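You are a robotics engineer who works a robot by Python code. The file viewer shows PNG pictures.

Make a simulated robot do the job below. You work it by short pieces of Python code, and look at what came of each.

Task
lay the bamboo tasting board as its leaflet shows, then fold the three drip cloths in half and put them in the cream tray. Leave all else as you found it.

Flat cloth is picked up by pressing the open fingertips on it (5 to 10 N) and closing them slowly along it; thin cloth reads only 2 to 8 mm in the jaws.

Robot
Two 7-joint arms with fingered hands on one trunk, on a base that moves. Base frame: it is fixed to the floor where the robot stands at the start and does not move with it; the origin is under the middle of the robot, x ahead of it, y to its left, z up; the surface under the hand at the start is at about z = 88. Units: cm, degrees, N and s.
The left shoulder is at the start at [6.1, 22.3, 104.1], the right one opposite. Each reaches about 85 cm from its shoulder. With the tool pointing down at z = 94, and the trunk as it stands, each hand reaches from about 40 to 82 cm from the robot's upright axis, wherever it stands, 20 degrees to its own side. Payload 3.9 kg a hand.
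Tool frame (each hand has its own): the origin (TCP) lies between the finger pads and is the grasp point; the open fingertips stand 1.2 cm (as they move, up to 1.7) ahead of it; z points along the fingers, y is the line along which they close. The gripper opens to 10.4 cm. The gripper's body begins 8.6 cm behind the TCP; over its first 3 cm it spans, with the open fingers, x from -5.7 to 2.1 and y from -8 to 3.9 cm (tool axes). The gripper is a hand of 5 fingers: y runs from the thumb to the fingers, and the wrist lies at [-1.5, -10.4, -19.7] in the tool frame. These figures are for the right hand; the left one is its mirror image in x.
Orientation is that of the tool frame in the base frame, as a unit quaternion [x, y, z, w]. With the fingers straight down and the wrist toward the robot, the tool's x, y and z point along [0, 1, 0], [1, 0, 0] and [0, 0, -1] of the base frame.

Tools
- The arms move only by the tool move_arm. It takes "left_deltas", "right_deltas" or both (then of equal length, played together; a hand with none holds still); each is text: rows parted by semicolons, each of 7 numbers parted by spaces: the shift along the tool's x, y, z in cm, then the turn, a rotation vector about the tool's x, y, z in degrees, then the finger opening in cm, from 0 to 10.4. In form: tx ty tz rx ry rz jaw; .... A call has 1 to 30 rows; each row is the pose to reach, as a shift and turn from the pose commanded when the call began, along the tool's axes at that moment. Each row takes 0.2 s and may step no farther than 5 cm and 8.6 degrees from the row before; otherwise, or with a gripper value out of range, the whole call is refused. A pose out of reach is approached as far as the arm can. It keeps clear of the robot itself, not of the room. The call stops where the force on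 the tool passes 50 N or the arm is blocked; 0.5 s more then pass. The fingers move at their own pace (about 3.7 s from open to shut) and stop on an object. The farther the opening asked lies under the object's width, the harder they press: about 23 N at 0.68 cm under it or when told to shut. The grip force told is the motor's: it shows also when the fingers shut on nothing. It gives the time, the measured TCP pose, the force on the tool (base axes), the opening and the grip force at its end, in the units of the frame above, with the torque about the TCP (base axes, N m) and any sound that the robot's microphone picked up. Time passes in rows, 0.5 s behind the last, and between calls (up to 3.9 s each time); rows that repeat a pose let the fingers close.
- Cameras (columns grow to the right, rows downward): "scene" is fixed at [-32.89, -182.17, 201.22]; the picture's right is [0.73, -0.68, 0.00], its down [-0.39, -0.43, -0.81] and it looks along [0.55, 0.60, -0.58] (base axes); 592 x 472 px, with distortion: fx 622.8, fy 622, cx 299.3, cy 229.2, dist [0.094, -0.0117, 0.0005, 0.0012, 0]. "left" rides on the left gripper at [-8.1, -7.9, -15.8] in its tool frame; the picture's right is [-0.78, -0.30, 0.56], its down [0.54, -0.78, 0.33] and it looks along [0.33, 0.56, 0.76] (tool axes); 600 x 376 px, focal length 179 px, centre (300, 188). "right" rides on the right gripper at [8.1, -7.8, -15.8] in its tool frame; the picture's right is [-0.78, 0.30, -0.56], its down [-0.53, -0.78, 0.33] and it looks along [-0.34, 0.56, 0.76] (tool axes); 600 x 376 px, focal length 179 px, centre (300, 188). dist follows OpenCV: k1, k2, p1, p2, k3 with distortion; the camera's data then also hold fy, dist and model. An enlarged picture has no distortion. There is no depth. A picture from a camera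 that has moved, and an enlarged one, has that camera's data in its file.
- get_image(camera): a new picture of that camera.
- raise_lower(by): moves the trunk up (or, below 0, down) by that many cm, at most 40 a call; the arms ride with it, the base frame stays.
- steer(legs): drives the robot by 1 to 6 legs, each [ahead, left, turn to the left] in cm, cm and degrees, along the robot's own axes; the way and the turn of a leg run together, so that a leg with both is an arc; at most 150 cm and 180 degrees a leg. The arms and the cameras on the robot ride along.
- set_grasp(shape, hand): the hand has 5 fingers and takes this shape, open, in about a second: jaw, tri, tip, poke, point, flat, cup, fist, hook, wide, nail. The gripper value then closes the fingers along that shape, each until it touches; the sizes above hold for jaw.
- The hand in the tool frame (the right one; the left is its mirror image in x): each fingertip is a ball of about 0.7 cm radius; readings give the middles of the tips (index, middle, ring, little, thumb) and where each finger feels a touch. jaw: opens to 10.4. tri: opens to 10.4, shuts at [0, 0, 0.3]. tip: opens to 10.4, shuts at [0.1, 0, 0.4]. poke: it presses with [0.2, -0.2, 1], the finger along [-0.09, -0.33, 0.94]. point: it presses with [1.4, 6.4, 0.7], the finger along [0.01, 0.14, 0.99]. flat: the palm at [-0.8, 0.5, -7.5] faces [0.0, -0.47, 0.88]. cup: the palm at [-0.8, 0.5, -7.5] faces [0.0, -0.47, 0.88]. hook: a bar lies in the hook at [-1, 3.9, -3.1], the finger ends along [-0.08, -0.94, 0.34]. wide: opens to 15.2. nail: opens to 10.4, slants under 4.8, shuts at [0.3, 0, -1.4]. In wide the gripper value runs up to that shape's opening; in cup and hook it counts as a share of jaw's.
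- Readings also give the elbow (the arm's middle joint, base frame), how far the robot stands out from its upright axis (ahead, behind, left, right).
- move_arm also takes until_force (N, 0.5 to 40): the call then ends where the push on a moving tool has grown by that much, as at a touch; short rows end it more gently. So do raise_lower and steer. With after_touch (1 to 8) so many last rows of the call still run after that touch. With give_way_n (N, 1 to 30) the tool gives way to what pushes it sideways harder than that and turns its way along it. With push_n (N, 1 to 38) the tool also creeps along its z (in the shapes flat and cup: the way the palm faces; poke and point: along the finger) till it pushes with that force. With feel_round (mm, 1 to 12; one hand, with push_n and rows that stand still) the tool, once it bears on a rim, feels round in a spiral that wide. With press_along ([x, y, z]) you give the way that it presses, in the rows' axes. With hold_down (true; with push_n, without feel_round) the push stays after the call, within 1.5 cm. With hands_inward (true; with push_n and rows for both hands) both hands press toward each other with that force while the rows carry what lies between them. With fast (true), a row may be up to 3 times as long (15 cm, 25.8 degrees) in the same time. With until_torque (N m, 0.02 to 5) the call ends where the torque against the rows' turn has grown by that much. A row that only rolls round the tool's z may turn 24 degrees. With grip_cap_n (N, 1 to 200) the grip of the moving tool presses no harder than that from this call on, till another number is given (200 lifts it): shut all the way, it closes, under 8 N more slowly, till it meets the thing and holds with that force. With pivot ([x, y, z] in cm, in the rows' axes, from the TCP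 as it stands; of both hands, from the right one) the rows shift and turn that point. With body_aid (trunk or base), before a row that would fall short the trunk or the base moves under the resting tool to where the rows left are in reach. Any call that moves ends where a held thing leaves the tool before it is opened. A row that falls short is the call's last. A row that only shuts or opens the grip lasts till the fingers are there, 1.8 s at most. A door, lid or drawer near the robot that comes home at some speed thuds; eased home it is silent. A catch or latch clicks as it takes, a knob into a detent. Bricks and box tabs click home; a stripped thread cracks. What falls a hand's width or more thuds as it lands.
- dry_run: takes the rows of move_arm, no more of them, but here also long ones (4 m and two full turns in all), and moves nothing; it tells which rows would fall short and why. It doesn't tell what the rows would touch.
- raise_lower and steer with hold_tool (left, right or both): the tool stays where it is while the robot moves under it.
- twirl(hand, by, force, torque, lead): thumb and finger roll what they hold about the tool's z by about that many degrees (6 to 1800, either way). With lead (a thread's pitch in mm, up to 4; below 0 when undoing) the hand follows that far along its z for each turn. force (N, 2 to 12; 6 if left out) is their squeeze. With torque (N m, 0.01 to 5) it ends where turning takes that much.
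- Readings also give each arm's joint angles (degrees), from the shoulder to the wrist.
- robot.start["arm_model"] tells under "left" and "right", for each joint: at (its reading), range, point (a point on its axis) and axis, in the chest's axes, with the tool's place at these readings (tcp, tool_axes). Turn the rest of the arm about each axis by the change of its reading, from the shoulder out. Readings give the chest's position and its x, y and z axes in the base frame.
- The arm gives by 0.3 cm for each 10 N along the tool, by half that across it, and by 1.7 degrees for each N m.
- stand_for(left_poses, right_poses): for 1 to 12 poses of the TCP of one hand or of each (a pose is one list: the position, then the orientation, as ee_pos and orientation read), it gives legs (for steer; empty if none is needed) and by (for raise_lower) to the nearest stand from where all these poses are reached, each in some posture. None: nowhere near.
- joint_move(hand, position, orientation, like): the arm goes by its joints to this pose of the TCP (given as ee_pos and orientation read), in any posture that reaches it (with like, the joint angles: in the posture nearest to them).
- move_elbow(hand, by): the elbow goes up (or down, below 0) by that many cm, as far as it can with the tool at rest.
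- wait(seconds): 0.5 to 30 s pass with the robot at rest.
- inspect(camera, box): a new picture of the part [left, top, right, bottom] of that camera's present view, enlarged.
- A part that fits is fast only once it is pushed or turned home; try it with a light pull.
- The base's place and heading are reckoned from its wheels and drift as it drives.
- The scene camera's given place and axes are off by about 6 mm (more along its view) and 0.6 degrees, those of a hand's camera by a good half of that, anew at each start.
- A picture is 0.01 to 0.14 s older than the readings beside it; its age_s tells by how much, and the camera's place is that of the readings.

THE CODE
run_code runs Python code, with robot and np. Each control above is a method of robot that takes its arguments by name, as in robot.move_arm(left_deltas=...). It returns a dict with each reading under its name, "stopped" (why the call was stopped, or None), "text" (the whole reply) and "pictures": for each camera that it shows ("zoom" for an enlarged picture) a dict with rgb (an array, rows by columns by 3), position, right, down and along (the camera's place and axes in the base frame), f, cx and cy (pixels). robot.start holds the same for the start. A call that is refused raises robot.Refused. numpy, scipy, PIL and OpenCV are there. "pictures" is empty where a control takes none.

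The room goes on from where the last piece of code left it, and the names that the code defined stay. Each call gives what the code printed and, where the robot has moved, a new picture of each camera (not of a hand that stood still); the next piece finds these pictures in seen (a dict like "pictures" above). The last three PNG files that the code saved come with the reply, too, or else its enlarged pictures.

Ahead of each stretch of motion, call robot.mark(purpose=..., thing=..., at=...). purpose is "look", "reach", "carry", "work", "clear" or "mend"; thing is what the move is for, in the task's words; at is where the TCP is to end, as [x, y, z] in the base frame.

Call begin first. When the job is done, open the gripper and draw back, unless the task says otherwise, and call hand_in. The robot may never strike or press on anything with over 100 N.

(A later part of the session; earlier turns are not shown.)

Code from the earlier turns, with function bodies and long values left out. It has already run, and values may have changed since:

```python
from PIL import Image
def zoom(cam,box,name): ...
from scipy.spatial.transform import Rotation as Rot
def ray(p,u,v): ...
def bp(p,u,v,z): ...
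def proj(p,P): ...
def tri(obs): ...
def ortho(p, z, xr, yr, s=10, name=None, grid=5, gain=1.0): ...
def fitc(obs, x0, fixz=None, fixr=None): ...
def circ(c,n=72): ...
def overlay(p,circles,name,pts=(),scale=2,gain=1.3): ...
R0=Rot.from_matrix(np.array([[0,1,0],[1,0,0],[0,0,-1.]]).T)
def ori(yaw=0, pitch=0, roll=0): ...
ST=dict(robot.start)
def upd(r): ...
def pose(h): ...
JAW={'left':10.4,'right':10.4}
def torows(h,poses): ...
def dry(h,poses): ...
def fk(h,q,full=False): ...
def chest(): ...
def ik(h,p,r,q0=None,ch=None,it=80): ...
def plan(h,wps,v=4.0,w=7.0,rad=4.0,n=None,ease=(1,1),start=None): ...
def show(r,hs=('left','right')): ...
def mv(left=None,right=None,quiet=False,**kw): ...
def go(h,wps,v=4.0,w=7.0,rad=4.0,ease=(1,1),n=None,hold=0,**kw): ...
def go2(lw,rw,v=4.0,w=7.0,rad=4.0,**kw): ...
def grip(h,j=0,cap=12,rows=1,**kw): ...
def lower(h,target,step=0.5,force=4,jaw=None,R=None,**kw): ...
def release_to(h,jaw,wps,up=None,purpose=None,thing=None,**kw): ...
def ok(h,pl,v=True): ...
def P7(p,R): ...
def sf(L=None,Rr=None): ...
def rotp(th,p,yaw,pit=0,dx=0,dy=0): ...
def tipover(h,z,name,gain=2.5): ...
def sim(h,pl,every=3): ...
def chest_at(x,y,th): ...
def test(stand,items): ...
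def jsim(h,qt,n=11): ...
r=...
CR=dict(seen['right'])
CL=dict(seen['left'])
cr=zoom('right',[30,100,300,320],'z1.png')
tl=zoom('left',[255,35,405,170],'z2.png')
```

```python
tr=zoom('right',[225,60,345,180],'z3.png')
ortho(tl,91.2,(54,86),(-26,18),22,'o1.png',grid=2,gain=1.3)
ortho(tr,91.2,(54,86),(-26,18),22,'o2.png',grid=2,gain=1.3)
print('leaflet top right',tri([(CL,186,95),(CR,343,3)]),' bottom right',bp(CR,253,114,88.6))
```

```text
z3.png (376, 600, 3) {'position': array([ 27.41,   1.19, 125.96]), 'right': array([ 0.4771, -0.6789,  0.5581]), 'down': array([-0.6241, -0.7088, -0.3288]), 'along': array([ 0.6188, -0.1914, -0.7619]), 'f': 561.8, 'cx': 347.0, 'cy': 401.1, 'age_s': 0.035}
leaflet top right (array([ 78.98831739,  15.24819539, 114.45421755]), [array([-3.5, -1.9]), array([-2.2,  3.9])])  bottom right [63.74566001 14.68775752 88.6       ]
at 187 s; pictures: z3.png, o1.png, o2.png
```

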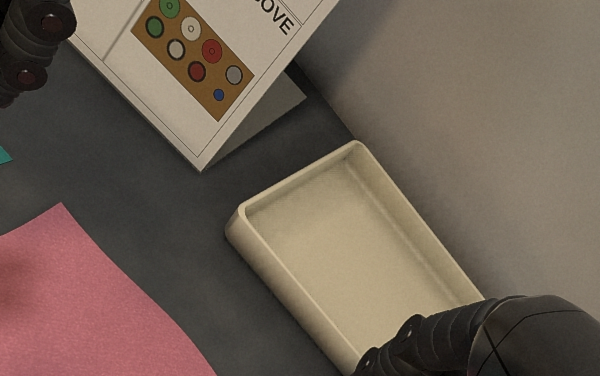

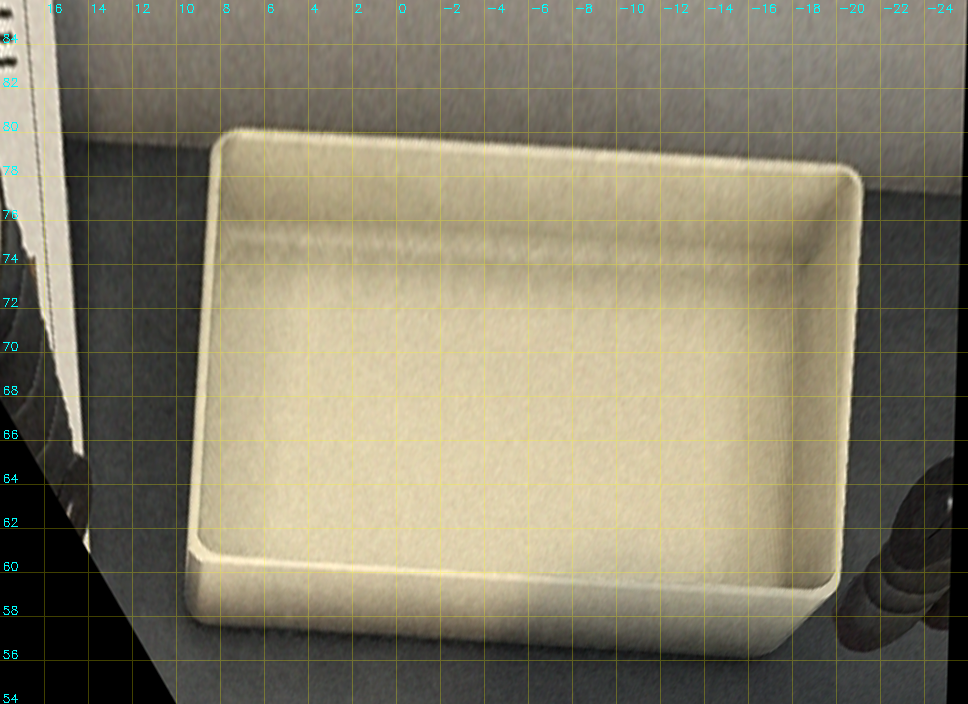

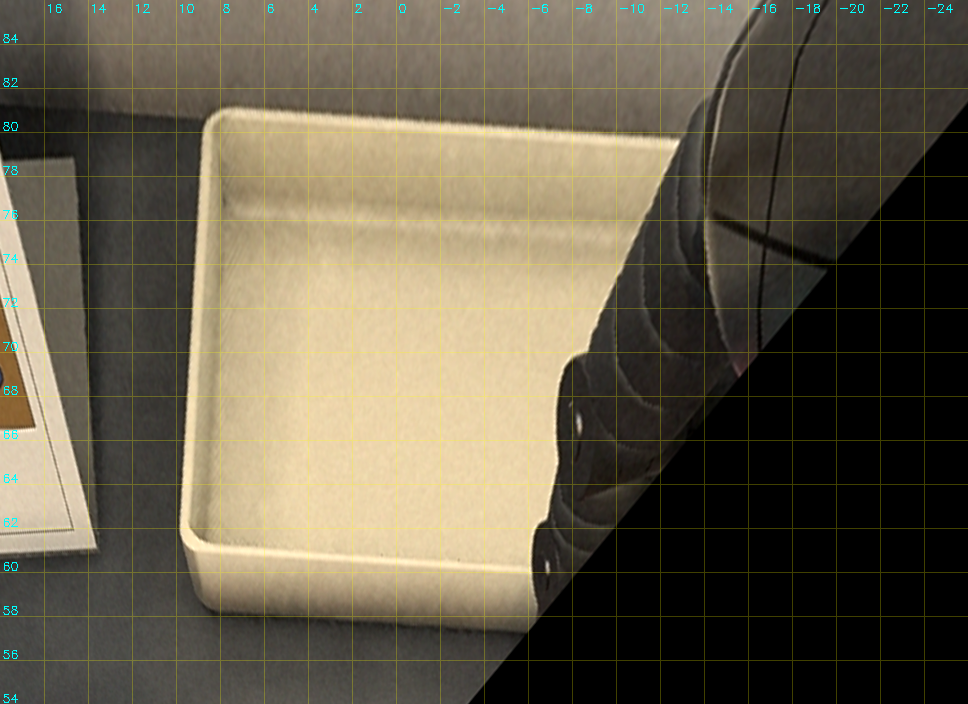

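```python
def bar(c,psi,s,pit=0,dl=-15,dr=20):
    Rz=Rot.from_euler('z',psi,degrees=True);B=Rz*Rot.from_euler('y',-pit,degrees=True);yv=Rz.apply([0,1,0]);c=np.array(c,float)
    return (c+s*yv,B*Rot.from_euler('z',dl,degrees=True)*R0),(c-s*yv,B*Rot.from_euler('z',dr,degrees=True)*R0)
def bars(lst):
    L=[];Rr=[]
    for c,psi,s,pit,j,*d in lst:
        a,b=bar(c,psi,s,pit,*d);L.append((a[0],a[1],j));Rr.append((b[0],b[1],j))
    return L,Rr
def dry2(L,Rr):
    t=robot.dry_run(left_deltas=torows('left',L),right_deltas=torows('right',Rr))['text']
    t='\n'.join(l for l in t.split('\n') if 'fingertips' not in l);print(t);return 'short' not in t
PK=(37.95,5.9);PSI=-4.9;SS=9.75
seq=[((*PK,98),PSI,SS,0,4),((*PK,89.6),PSI,SS,0,4),((*PK,106),PSI,SS,0,0),((60,-5.3,106.5),-3.2,SS,10,0),((77,-6.15,105),-3.2,SS,18,0),((77,-6.15,101),-3.2,SS,18,0),((65.5,-5.5,90.7),-3.2,SS,15,0),((65.5,-5.5,100),-3.2,SS,10,0)]
L,Rr=bars(seq);dry2(L,Rr)
for h,w in (('left',L),('right',Rr)):
    print(h);sim(h,plan(h,w,rad=.1),4)
```

```text
every row is in reach
left
0 [ 39.  16. 106.] [133.  43. -79. 126.  95. -89.  69.] 0.0 elbow [ 30.  51. 118.] wrist [ 29.  21. 125.]
4 [39. 16. 90.] [118.  43. -93. 140.  68. -81.  85.] 0.0 elbow [ 33.  51. 111.] wrist [ 29.  21. 110.]
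8 [ 39.  16. 105.] [134.  42. -80. 126.  94. -89.  72.] 0.0 elbow [ 30.  50. 118.] wrist [ 29.  21. 125.]
12 [ 52.   9. 106.] [128.  27. -87. 101.  79. -81.  62.] 0.0 elbow [ 35.  43. 118.] wrist [ 41.  14. 125.]
16 [ 67.   4. 106.] [122.  12. -90.  67.  71. -68.  46.] 0.0 elbow [ 38.  34. 116.] wrist [ 53.   9. 123.]
20 [ 77.   4. 100.] [113.   2. -92.  42.  68. -53.  34.] 0.0 elbow [ 39.  28. 111.] wrist [ 62.   9. 116.]
24 [66.  4. 92.] [112.  17. -98.  81.  56. -61.  62.] 0.0 elbow [ 39.  37. 110.] wrist [ 52.   9. 109.]
27 [ 66.   4. 100.] [118.  14. -93.  73.  70. -66.  51.] 0.0 elbow [ 38.  35. 114.] wrist [ 53.   9. 118.]
right
0 [ 37.  -5. 109.] [134.  46. -75. 121.  99. -91.  61.] 0.0 elbow [ 21. -37. 118.] wrist [ 27.  -9. 129.]
4 [37. -4. 93.] [118.  49. -87. 139.  75. -80.  73.] 0.0 elbow [ 23. -38. 111.] wrist [ 27.  -8. 113.]
8 [ 37.  -4. 102.] [128.  47. -80. 131.  90. -85.  67.] 0.0 elbow [ 22. -37. 116.] wrist [ 27.  -8. 122.]
12 [ 48.  -9. 106.] [125.  49. -81. 111.  86. -81.  44.] 0.0 elbow [ 22. -38. 114.] wrist [ 36. -13. 125.]
16 [ 62. -15. 106.] [119.  43. -82.  83.  81. -68.  21.] 0.0 elbow [ 26. -35. 112.] wrist [ 49. -19. 124.]
20 [ 76. -16. 104.] [112.  22. -81.  42.  83. -53.  -3.] 0.0 elbow [ 33. -26. 111.] wrist [ 61. -20. 120.]
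24 [ 67. -15.  92.] [104.  43. -88.  84.  67. -49.  27.] 0.0 elbow [ 27. -36. 106.] wrist [ 52. -20. 109.]
28 [ 65. -15. 100.] [113.  41. -85.  80.  79. -61.  20.] 0.0 elbow [ 27. -35. 110.] wrist [ 52. -20. 118.]
at 187 s; pictures: scene
```

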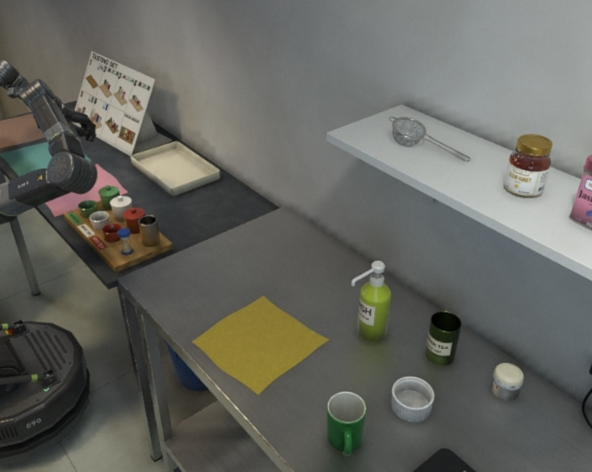

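```python
robot.mark(purpose='reach',thing='pink drip cloth',at=[37.1,-3.8,89.7])
L,Rr=bars([((*PK,100),PSI,SS,0,4),((*PK,90.5),PSI,SS,0,4)])
r=go2(L,Rr,v=3.5,rad=3);print(r['left_elbow'],r['right_elbow'],r['left_fingertips'],r['right_fingertips'])
z2=zoom('scene',[30,140,150,240],'z2.png')
```

```text
stopped: None t 190.0
left [38.81, 15.44, 90.53] ypr [-20.1   0.2   0. ] F [0.0, -0.4, 0.0] T [0.04, 0.0, 0.02] w 4.03 g 0.1 q [117.9, 43.8, -92.2, 139.9, 68.7, -81.5, 84.0]
right [37.11, -3.87, 90.47] ypr [15.1  0.1  0.2] F [-0.1, 0.0, 0.3] T [-0.02, 0.01, -0.01] w 4.02 g 0.0 q [114.9, 48.8, -89.5, 140.6, 69.2, -79.0, 75.5]
   left joints allow a turn about the tool's z of [240.0, -140.0]
   right joints allow a turn about the tool's z of [140.0, -240.0]
[32.8, 50.6, 111.5] [23.7, -38.2, 109.8] [[-0.88, 2.67, 0.39], [0.88, 2.71, 0.34], [2.46, -0.67, -5.53], [3.52, -0.74, -6.13], [-0.07, -2.79, 0.3]] [[0.78, 2.68, 0.43], [-0.85, 2.69, 0.35], [-2.57, -0.73, -5.48], [-3.72, -0.78, -6.16], [-0.03, -2.84, 0.28]]
z2.png (476, 592, 3) {'position': array([ -32.89, -182.17,  201.22]), 'right': array([ 0.7349, -0.6782,  0.    ]), 'down': array([-0.3934, -0.4263, -0.8146]), 'along': array([ 0.5524,  0.5986, -0.5801]), 'f': 2980.1, 'cx': 1285.7, 'cy': 424.7, 'age_s': 0.035}
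at 190 s; pictures: scene, right, left, z2.png
```

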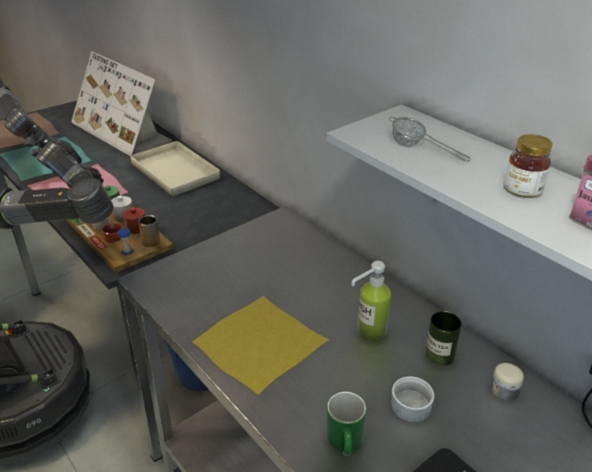

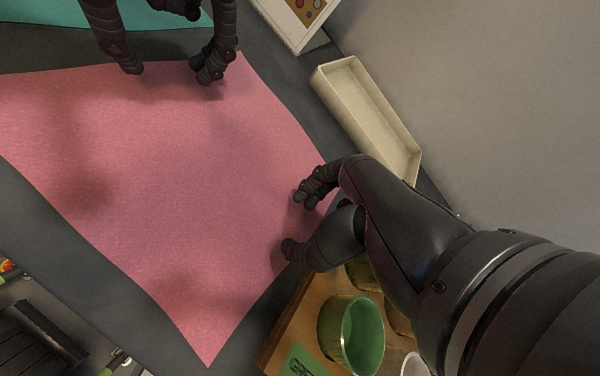

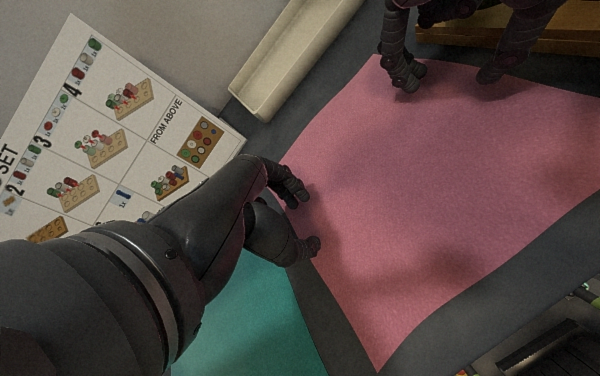

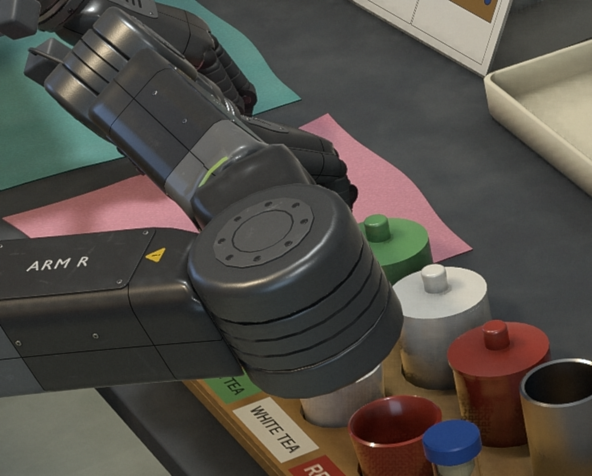

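```python
robot.mark(purpose='work',thing='pink drip cloth (pinch its midline to fold it)',at=[37.1,-3.8,89.6])
rows='; '.join(['0 0 0.3 0 0 0 4.0']+['0 0 0.5 0 0 0 4.0']*4)
r=upd(robot.move_arm(left_deltas=rows,right_deltas=rows,push_n=7,grip_cap_n=200));show(r);print(r['left_fingertips'],r['right_fingertips'])
```

```text
stopped: None t 191.2
left [38.78, 15.45, 89.25] ypr [-19.9   0.3  -0.1] F [0.5, 0.2, 8.2] T [0.14, 0.08, 0.06] w 4.06 g 0.2 q [115.9, 43.7, -93.5, 140.4, 65.4, -81.2, 85.1]
right [37.11, -3.81, 89.2] ypr [15.1  0.2  0.1] F [-0.5, 0.5, 9.3] T [-0.05, 0.18, 0.01] w 4.05 g 0.2 q [112.8, 48.8, -90.7, 141.0, 66.0, -78.4, 76.2]
   left_mean force [0.24, 0.07, 3.94]
   right_mean force [-0.22, 0.14, 3.7]
   left joints allow a turn about the tool's z of [240.0, -140.0]
   right joints allow a turn about the tool's z of [140.0, -240.0]
[[-0.88, 2.67, 0.39], [0.88, 2.71, 0.34], [2.46, -0.67, -5.53], [3.52, -0.74, -6.13], [-0.07, -2.79, 0.3]] [[0.78, 2.68, 0.43], [-0.85, 2.69, 0.35], [-2.57, -0.73, -5.48], [-3.72, -0.78, -6.16], [-0.03, -2.84, 0.28]]
at 191 s; pictures: scene, right, left
```

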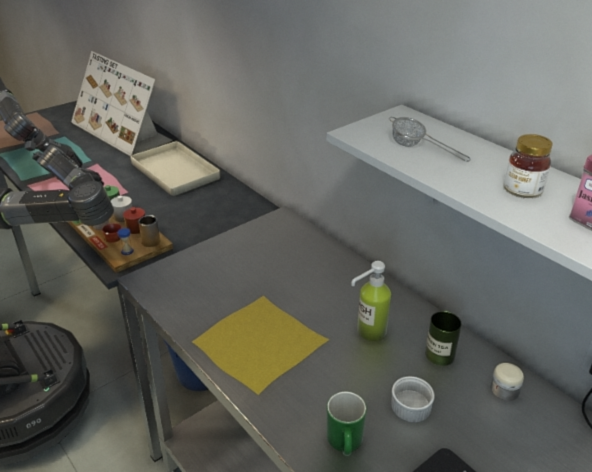

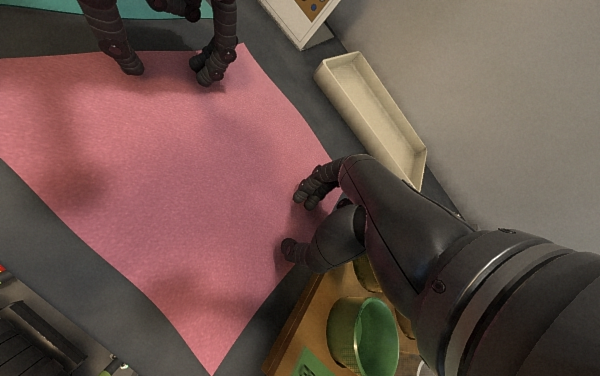

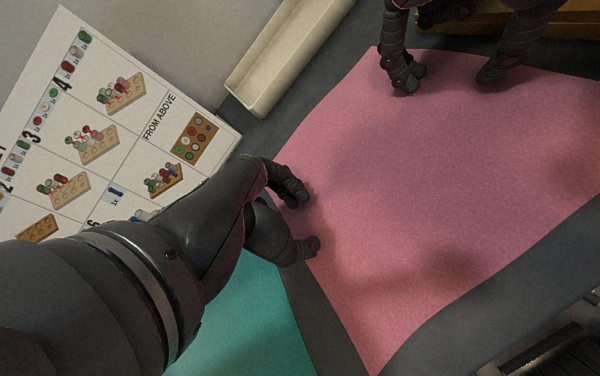

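```python
def pinch(tilt=-1.0,j0=4.0,push=7,step=0.4):
    js=list(np.arange(j0-step,0.9,-step))+[0,0]
    out={}
    for h in ('left','right'):
        p,R=pose(h);yw=(R*R0.inv()).as_euler('ZYX',degrees=True)[0];Rt=ori(yw,tilt)
        out[h]=[(p,Rt,j0)]+[(p,Rt,max(0,j)) for j in js]
    return mv(left=out['left'],right=out['right'],push_n=push)
r=pinch();print(r['left_fingertips'],r['right_fingertips'])
z1=zoom('right',[180,20,345,290],'z1.png')
z2=zoom('left',[265,40,520,290],'z2.png')
```

```text
stopped: stopped in row 3 (left hand): the held thing left the tool; the commanded pose is now the measured one t 192.5
left [38.92, 15.32, 89.33] ypr [-20.   -0.8  -0.1] F [-0.8, -0.2, 0.8] T [0.04, -0.04, 0.02] w 2.89 g 0.1 q [116.1, 43.3, -93.1, 139.3, 67.2, -81.3, 84.3]
right [37.22, -3.83, 89.25] ypr [15.2 -0.7  0.3] F [-1.4, -0.3, 1.7] T [-0.02, -0.05, -0.02] w 2.87 g 0.0 q [113.0, 48.6, -90.4, 140.2, 67.4, -78.5, 75.4]
   left_mean force [3.04, -2.38, 5.83]
   right_mean force [2.93, 2.32, 6.62]
   left joints allow a turn about the tool's z of [240.0, -140.0]
   right joints allow a turn about the tool's z of [140.0, -240.0]
   stopped in row 3 (left hand) the held thing left the tool; the commanded pose is now the measured one
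[[-0.88, 2.13, 0.38], [0.93, 2.3, 0.33], [2.45, -0.69, -5.59], [3.57, -0.83, -6.35], [-0.03, -2.32, 0.35]] [[0.9, 2.12, 0.41], [-0.8, 2.24, 0.42], [-2.47, -0.73, -5.6], [-3.56, -0.79, -6.34], [-0.02, -2.34, 0.34]]
z1.png (376, 600, 3) {'position': array([ 27.66,   1.94, 105.32]), 'right': array([ 0.4943, -0.6729,  0.5504]), 'down': array([-0.6146, -0.7183, -0.3261]), 'along': array([ 0.6148, -0.1771, -0.7686]), 'f': 249.7, 'cx': 352.2, 'cy': 234.0, 'age_s': 0.02}
z2.png (376, 600, 3) {'position': array([ 28.99,  10.28, 105.42]), 'right': array([-0.5503, -0.6268, -0.5516]), 'down': array([-0.5522,  0.7687, -0.3226]), 'along': array([ 0.6263,  0.1271, -0.7692]), 'f': 269.6, 'cx': 160.9, 'cy': 222.6, 'age_s': 0.029}
at 192 s; pictures: scene, right, left, z1.png, z2.png
```

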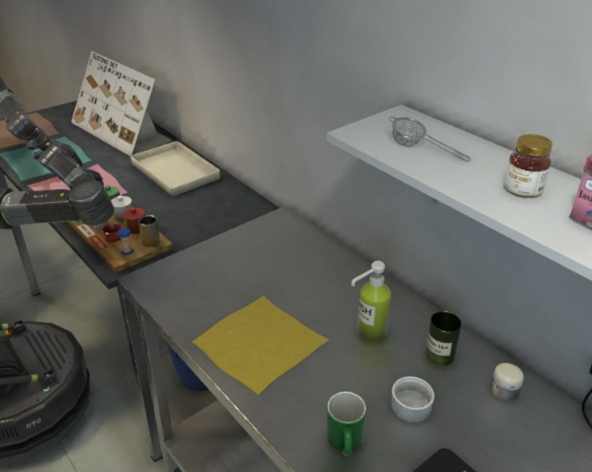

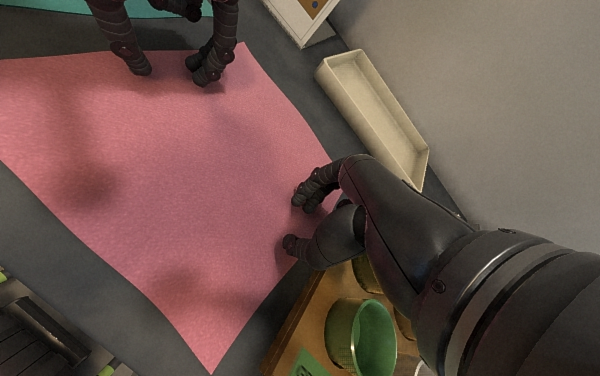

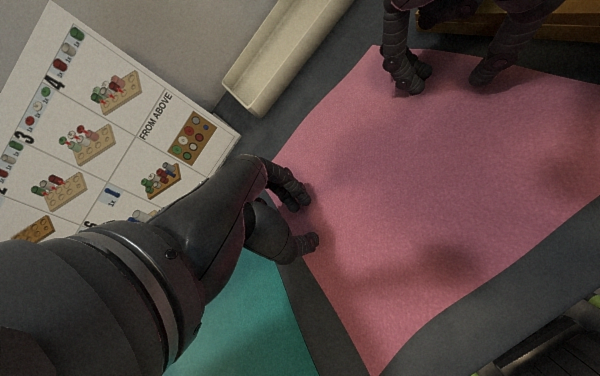

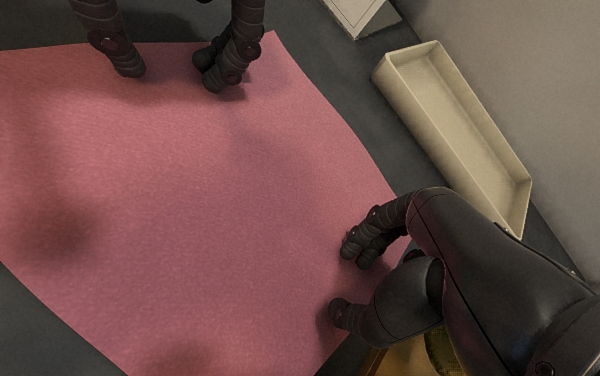

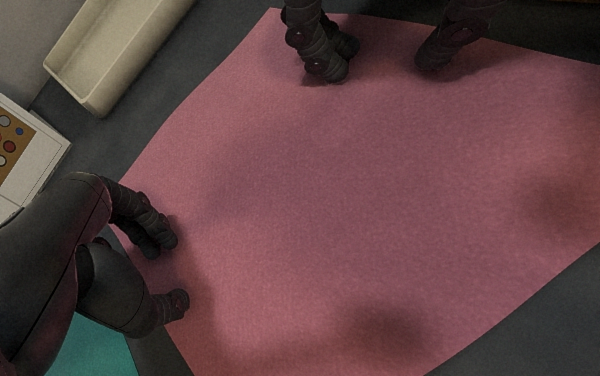

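```python
CR2=dict(seen['right']);CL2=dict(seen['left'])
ortho(CR2,88.3,(20,56),(-14,26),22,'o1.png',grid=2,gain=1.4)
z1=zoom('right',[255,165,345,280],'z1.png')
z2=zoom('left',[365,20,530,120],'z2.png')
```

```text
z1.png (376, 600, 3) {'position': array([ 27.66,   1.94, 105.32]), 'right': array([ 0.4943, -0.6729,  0.5504]), 'down': array([-0.6146, -0.7183, -0.3261]), 'along': array([ 0.6148, -0.1771, -0.7686]), 'f': 586.2, 'cx': 300.0, 'cy': 75.2, 'age_s': 0.02}
z2.png (376, 600, 3) {'position': array([ 28.99,  10.28, 105.42]), 'right': array([-0.5503, -0.6268, -0.5516]), 'down': array([-0.5522,  0.7687, -0.3226]), 'along': array([ 0.6263,  0.1271, -0.7692]), 'f': 652.0, 'cx': -236.4, 'cy': 617.1, 'age_s': 0.029}
at 192 s; pictures: o1.png, z1.png, z2.png
```

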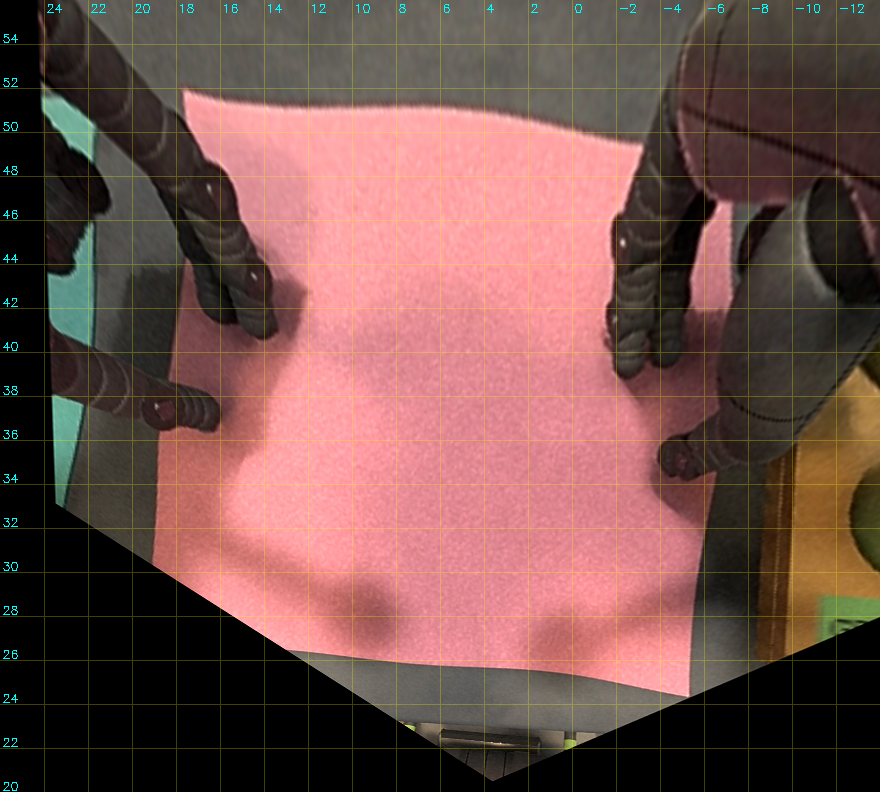

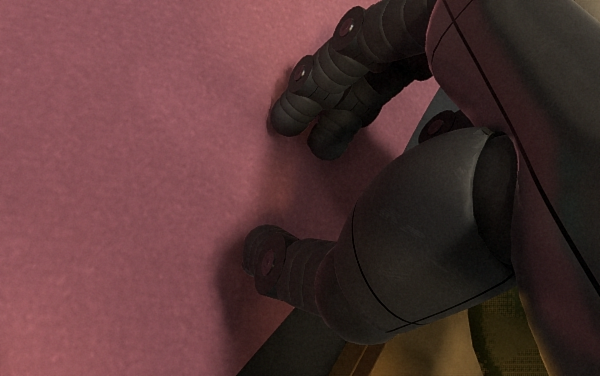

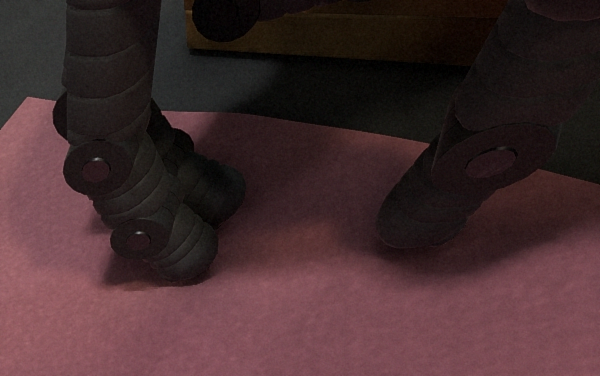

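```python
robot.mark(purpose='mend',thing='pink drip cloth (pinch again, wider)',at=[37.1,-3.5,89.3])
SS=9.5
L,Rr=bars([((*PK,89.9),PSI,SS,0,8.0,-15,17)])
L=[(L[0][0],L[0][1],2.9)]+[L[0]]*2;Rr=[(Rr[0][0],Rr[0][1],2.9)]+[Rr[0]]*2
r=mv(left=L,right=Rr);print(r['left_fingertips'],r['right_fingertips'])
rows='; '.join(['0 0 0.3 0 0 0 8.0']+['0 0 0.4 0 0 0 8.0']*3)
r=upd(robot.move_arm(left_deltas=rows,right_deltas=rows,push_n=7));show(r);print(r['left_fingertips'],r['right_fingertips'])
```

```text
stopped: None t 193.8
left [38.86, 15.35, 89.86] ypr [-19.9  -0.3   0.2] F [0.2, -0.3, 0.0] T [0.05, 0.03, 0.0] w 8.14 g 0.2 q [116.8, 43.3, -92.5, 139.7, 67.6, -81.9, 84.5]
right [37.22, -3.55, 89.86] ypr [12.1  0.2 -0. ] F [-0.1, 0.3, 0.1] T [-0.05, -0.01, -0.03] w 8.07 g 0.0 q [114.0, 46.8, -89.8, 140.7, 67.2, -81.5, 79.9]
   left_mean force [-0.01, -0.37, -0.16]
   right_mean force [-0.06, 0.26, 0.06]
   left joints allow a turn about the tool's z of [240.0, -140.0]
   right joints allow a turn about the tool's z of [140.0, -240.0]
[[-0.92, 4.62, 0.41], [0.93, 4.66, 0.41], [2.45, -0.69, -5.59], [3.6, -0.72, -6.2], [0.0, -4.76, 0.27]] [[0.93, 4.66, 0.37], [-0.75, 4.69, 0.47], [-2.47, -0.73, -5.6], [-3.64, -0.79, -6.18], [-0.03, -4.79, 0.27]]
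stopped: None t 194.8
left [38.89, 15.35, 89.22] ypr [-19.8   0.2   0.1] F [-0.5, -0.2, 8.6] T [0.05, -0.07, 0.03] w 8.1 g 0.2 q [115.6, 43.4, -93.3, 140.1, 65.4, -81.7, 85.1]
right [37.24, -3.49, 89.16] ypr [12.1  0.2 -0. ] F [0.3, -0.3, 9.3] T [-0.04, 0.07, 0.0] w 8.04 g 0.1 q [112.7, 46.6, -90.5, 140.8, 65.3, -81.2, 80.3]
   left_mean force [-0.22, -0.31, 8.27]
   right_mean force [0.6, -0.25, 7.84]
   left joints allow a turn about the tool's z of [240.0, -140.0]
   right joints allow a turn about the tool's z of [140.0, -240.0]
[[-0.92, 4.62, 0.41], [0.93, 4.66, 0.41], [2.45, -0.69, -5.59], [3.6, -0.72, -6.2], [0.0, -4.76, 0.27]] [[0.93, 4.66, 0.37], [-0.9, 4.77, 0.43], [-2.47, -0.73, -5.6], [-3.64, -0.79, -6.18], [-0.03, -4.79, 0.27]]
at 195 s; pictures: scene, right, left
```

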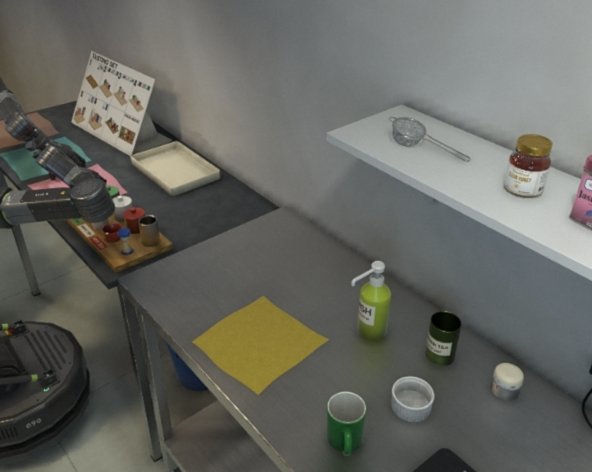

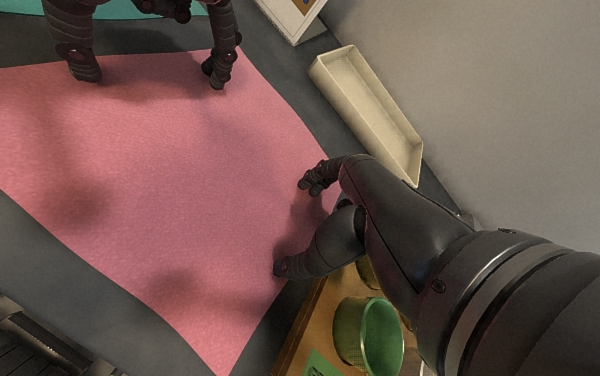

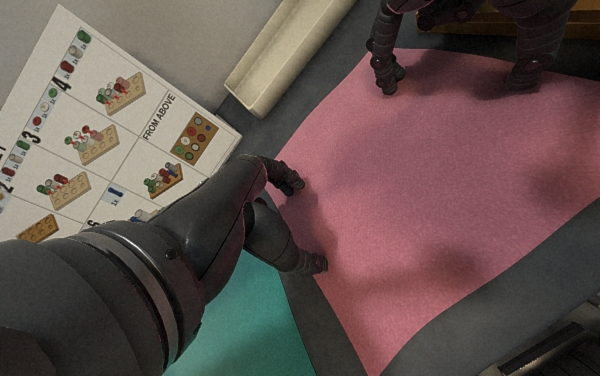

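```python
robot.mark(purpose='work',thing='pink drip cloth (pinch its midline to fold it)',at=[37.2,-3.5,89.2])
rows='; '.join(['0 0 0 0 0 0 0']*7)
r=upd(robot.move_arm(left_deltas=rows,right_deltas=rows,push_n=7));JAW['left']=JAW['right']=0;show(r);print(r['left_fingertips'],r['right_fingertips'])
z1=zoom('right',[180,20,345,290],'z1.png')
z2=zoom('left',[265,20,530,290],'z2.png')
```

```text
stopped: None t 200.2
left [38.92, 15.3, 89.21] ypr [-19.7   0.1   0.1] F [2.1, -1.2, 5.8] T [0.09, 0.02, 0.07] w 0.23 g 23.1 q [115.5, 43.3, -93.0, 140.1, 65.6, -81.8, 85.2]
right [37.36, -3.56, 89.14] ypr [12.1  0.5 -0.1] F [1.4, -1.9, 7.5] T [0.01, -0.09, -0.03] w 1.04 g 22.9 q [112.6, 46.7, -90.4, 141.0, 64.9, -81.4, 80.4]
   left_mean force [1.62, -1.06, 7.29]
   right_mean force [1.3, -1.38, 7.55]
   left joints allow a turn about the tool's z of [240.0, -140.0]
   right joints allow a turn about the tool's z of [140.0, -240.0]
[[-0.95, -0.15, 0.32], [1.0, 0.83, 0.01], [2.46, -0.44, -6.45], [3.65, -0.6, -7.02], [0.35, -0.29, -0.11]] [[0.77, 1.24, 0.36], [-1.01, 1.05, 0.25], [-2.46, -0.53, -6.53], [-3.65, -0.62, -6.94], [0.21, -0.25, -0.07]]
z1.png (376, 600, 3) {'position': array([ 27.79,   2.71, 105.  ]), 'right': array([ 0.4455, -0.6988,  0.5596]), 'down': array([-0.6463, -0.6836, -0.3392]), 'along': array([ 0.6196, -0.2105, -0.7561]), 'f': 249.7, 'cx': 352.2, 'cy': 234.0, 'age_s': 0.034}
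z2.png (376, 600, 3) {'position': array([ 28.73,  10.29, 105.16]), 'right': array([-0.5403, -0.6294, -0.5584]), 'down': array([-0.5484,  0.7667, -0.3337]), 'along': array([ 0.6382,  0.1259, -0.7595]), 'f': 249.7, 'cx': 182.2, 'cy': 234.0, 'age_s': 0.043}
at 200 s; pictures: scene, right, left, z1.png, z2.png
```

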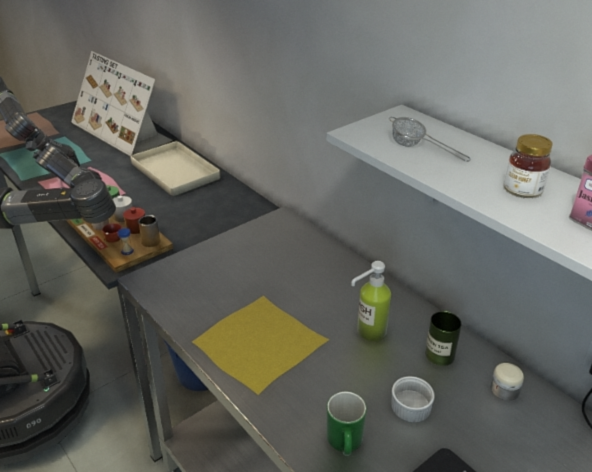

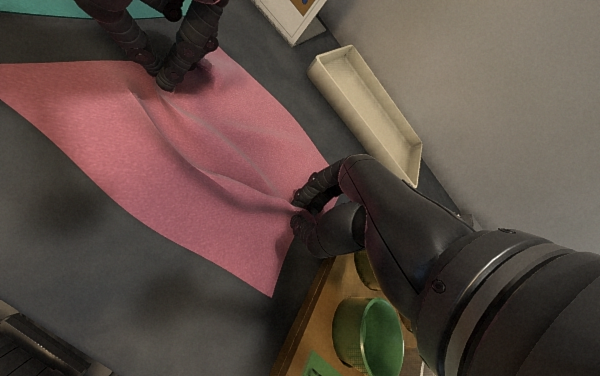

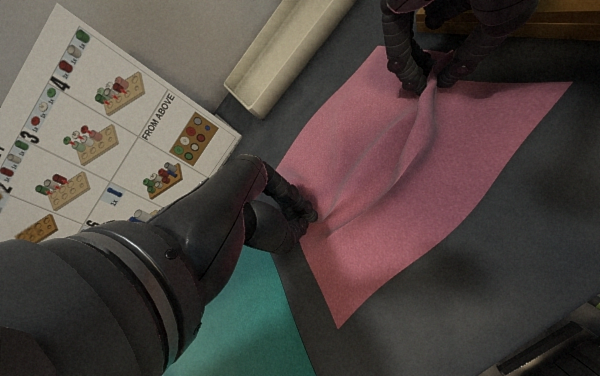

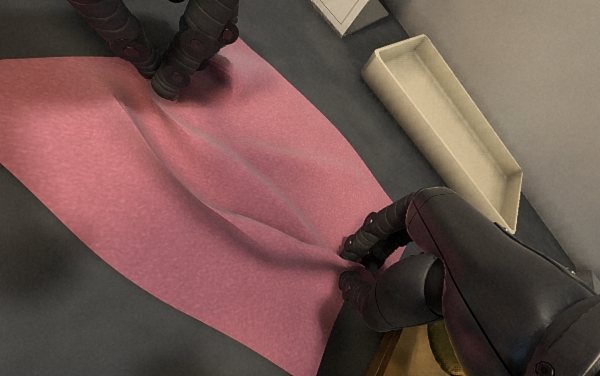

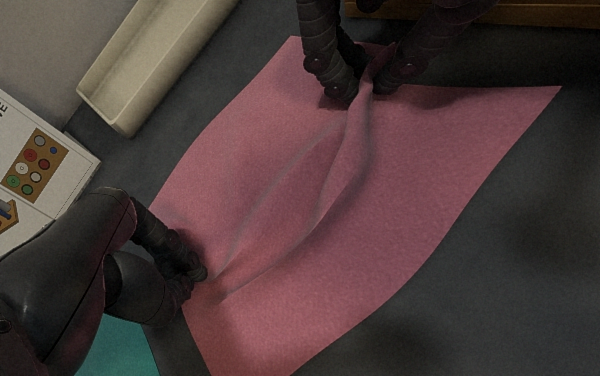

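```python
CR3=dict(seen['right']);CL3=dict(seen['left'])
a=ortho(CR3,88.3,(24,56),(-12,24),18,None,grid=2,gain=1.4)
b=ortho(CL3,88.3,(24,56),(-12,24),18,None,grid=2,gain=1.6)
Image.fromarray(np.hstack([a,b])).save('o1.png')
z1=zoom('right',[105,20,225,125],'z1.png')
z2=zoom('left',[375,30,485,125],'z2.png')
for n in ('z1.png','z2.png'):
    Image.fromarray(np.clip(np.array(Image.open(n))*1.8,0,255).astype(np.uint8)).resize((900,564),Image.BICUBIC).save(n)
```

```text
z1.png (376, 600, 3) {'position': array([ 27.79,   2.71, 105.  ]), 'right': array([ 0.4455, -0.6988,  0.5596]), 'down': array([-0.6463, -0.6836, -0.3392]), 'along': array([ 0.6196, -0.2105, -0.7561]), 'f': 642.0, 'cx': 783.4, 'cy': 601.6, 'age_s': 0.034}
z2.png (376, 600, 3) {'position': array([ 28.73,  10.29, 105.16]), 'right': array([-0.5403, -0.6294, -0.5584]), 'down': array([-0.5484,  0.7667, -0.3337]), 'along': array([ 0.6382,  0.1259, -0.7595]), 'f': 709.6, 'cx': -214.5, 'cy': 625.3, 'age_s': 0.043}
at 200 s; pictures: o1.png, z1.png, z2.png
```

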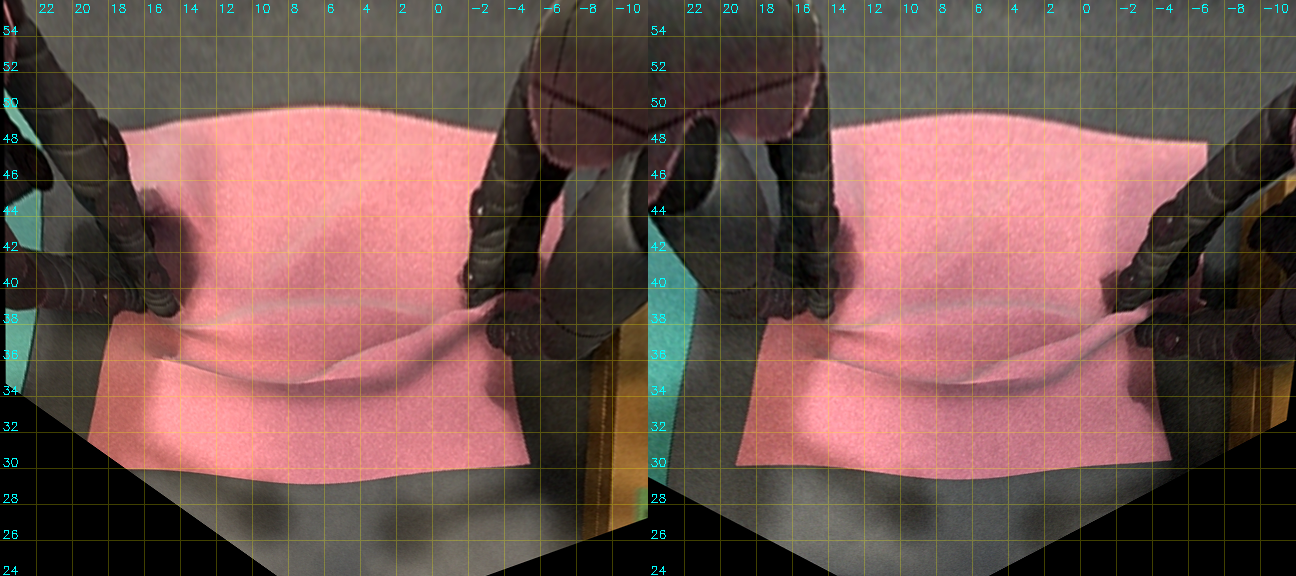

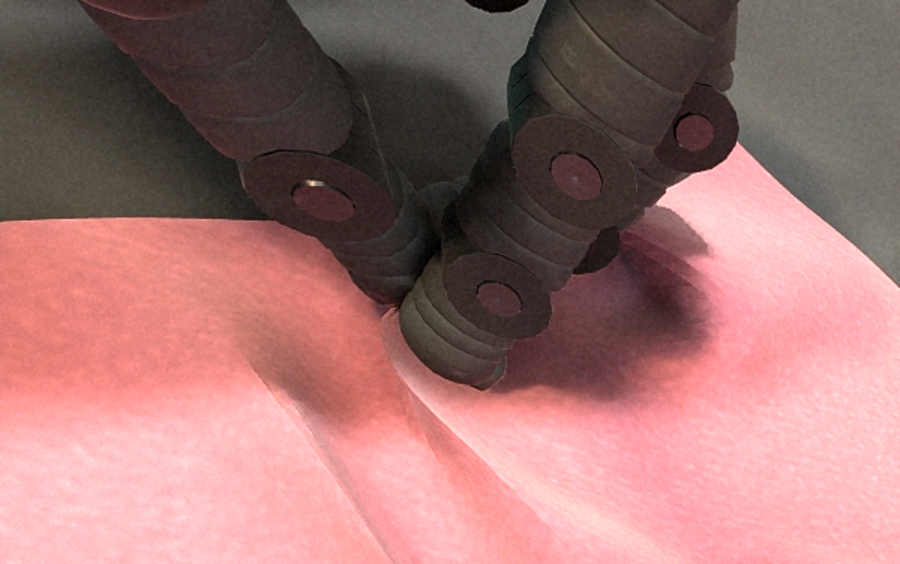

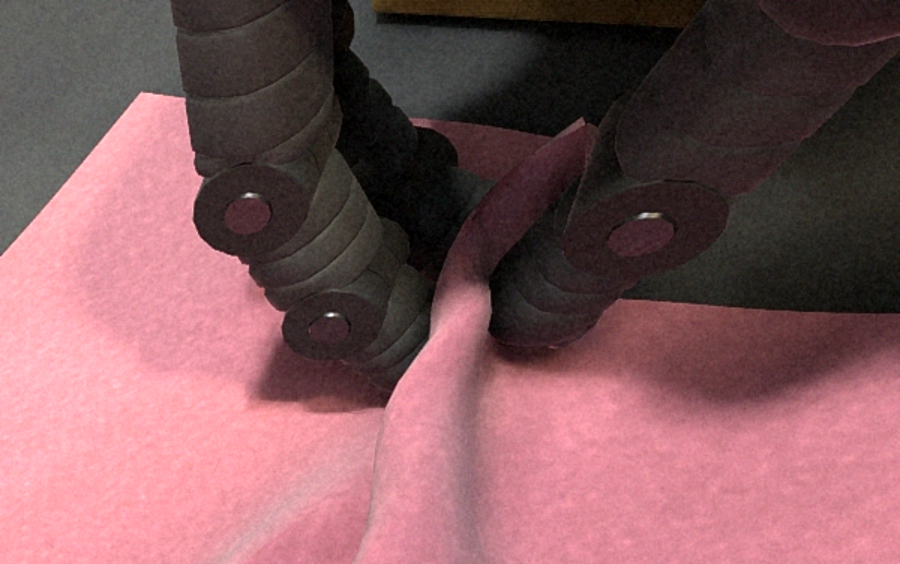

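```python
robot.mark(purpose='work',thing='pink drip cloth (lift its midline)',at=[37.4,-3.6,93])
pL,RL=pose('left');pR,RR=pose('right')
r=go2([(pL+[0,0,3.5],RL,0)],[(pR+[0,0,3.5],RR,0)],v=1.2);print(r['left_fingertips'],r['right_fingertips'])
z1=zoom('right',[60,10,345,300],'z1.png')
z2=zoom('left',[255,20,560,330],'z2.png')
```

```text
stopped: None t 201.7
left [38.82, 15.36, 92.44] ypr [-19.8  -0.1   0.1] F [0.1, -0.8, -0.1] T [0.09, 0.0, 0.05] w 0.13 g 22.9 q [119.2, 43.4, -88.9, 138.5, 72.8, -83.4, 82.5]
right [37.25, -3.55, 92.4] ypr [12.1 -0.   0. ] F [-0.1, 0.2, -0.1] T [-0.02, -0.01, -0.01] w 0.88 g 23.0 q [116.4, 46.6, -86.3, 139.2, 72.6, -83.0, 78.0]
   left joints allow a turn about the tool's z of [240.0, -140.0]
   right joints allow a turn about the tool's z of [140.0, -240.0]
[[-0.85, -0.18, 0.3], [0.96, 0.86, 0.24], [2.46, -0.44, -6.45], [3.65, -0.6, -7.02], [0.41, -0.14, -0.15]] [[0.68, 1.34, 0.3], [-1.12, 1.01, 0.35], [-2.46, -0.53, -6.53], [-3.65, -0.62, -6.94], [0.11, -0.18, 0.05]]
z1.png (376, 600, 3) {'position': array([ 27.8 ,   2.73, 108.31]), 'right': array([ 0.4508, -0.6972,  0.5573]), 'down': array([-0.6474, -0.6853, -0.3335]), 'along': array([ 0.6144, -0.2105, -0.7604]), 'f': 232.5, 'cx': 389.0, 'cy': 230.8, 'age_s': 0.027}
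z2.png (376, 600, 3) {'position': array([ 28.69,  10.34, 108.38]), 'right': array([-0.5433, -0.6271, -0.5583]), 'down': array([-0.5482,  0.7686, -0.3297]), 'along': array([ 0.6358,  0.127 , -0.7613]), 'f': 217.5, 'cx': 236.1, 'cy': 203.8, 'age_s': 0.032}
at 202 s; pictures: scene, right, left, z1.png, z2.png
```

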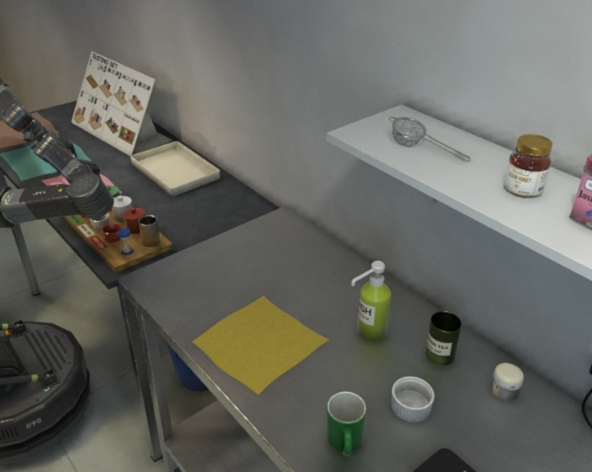

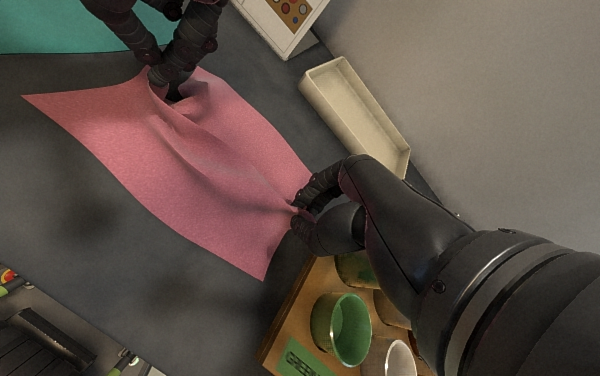

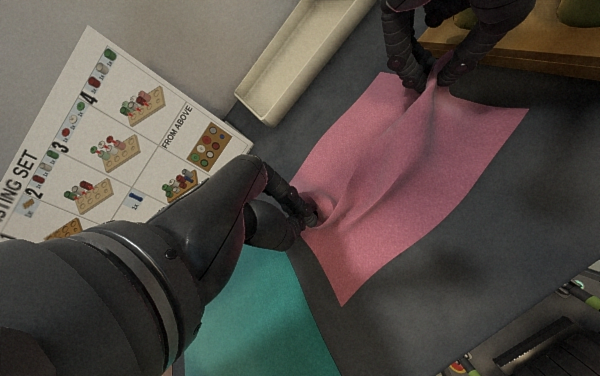

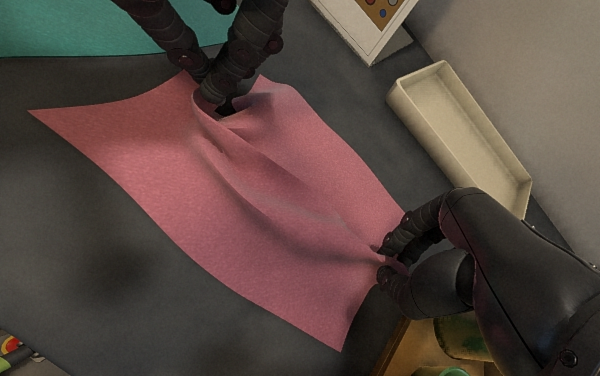

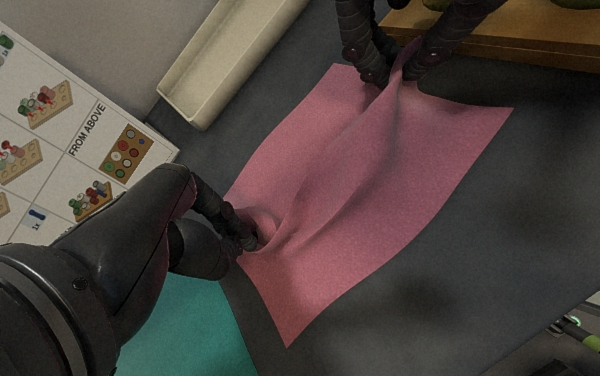

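```python
z1=zoom('right',[120,35,235,135],'z1.png')
z2=zoom('left',[280,175,365,255],'z2.png')
for n in ('z1.png','z2.png'):
    Image.fromarray(np.clip(np.array(Image.open(n))*1.7,0,255).astype(np.uint8)).resize((900,564),Image.BICUBIC).save(n)
a=ortho(seen['right'],88.3,(24,56),(-12,24),18,None,grid=2,gain=1.4)
b=ortho(seen['left'],88.3,(24,56),(-12,24),18,None,grid=2,gain=1.6)
Image.fromarray(np.hstack([a,b])).save('o1.png')
```

```text
z1.png (376, 600, 3) {'position': array([ 27.81,   2.73, 108.3 ]), 'right': array([ 0.4508, -0.6972,  0.5573]), 'down': array([-0.6473, -0.6853, -0.3336]), 'along': array([ 0.6145, -0.2104, -0.7604]), 'f': 674.1, 'cx': 760.6, 'cy': 575.3, 'age_s': 0.023}
z2.png (376, 600, 3) {'position': array([ 28.69,  10.34, 108.37]), 'right': array([-0.5433, -0.6271, -0.5583]), 'down': array([-0.5482,  0.7686, -0.3297]), 'along': array([ 0.6358,  0.127 , -0.7614]), 'f': 842.7, 'cx': 194.2, 'cy': 61.1, 'age_s': 0.032}
at 202 s; pictures: z1.png, z2.png, o1.png
```

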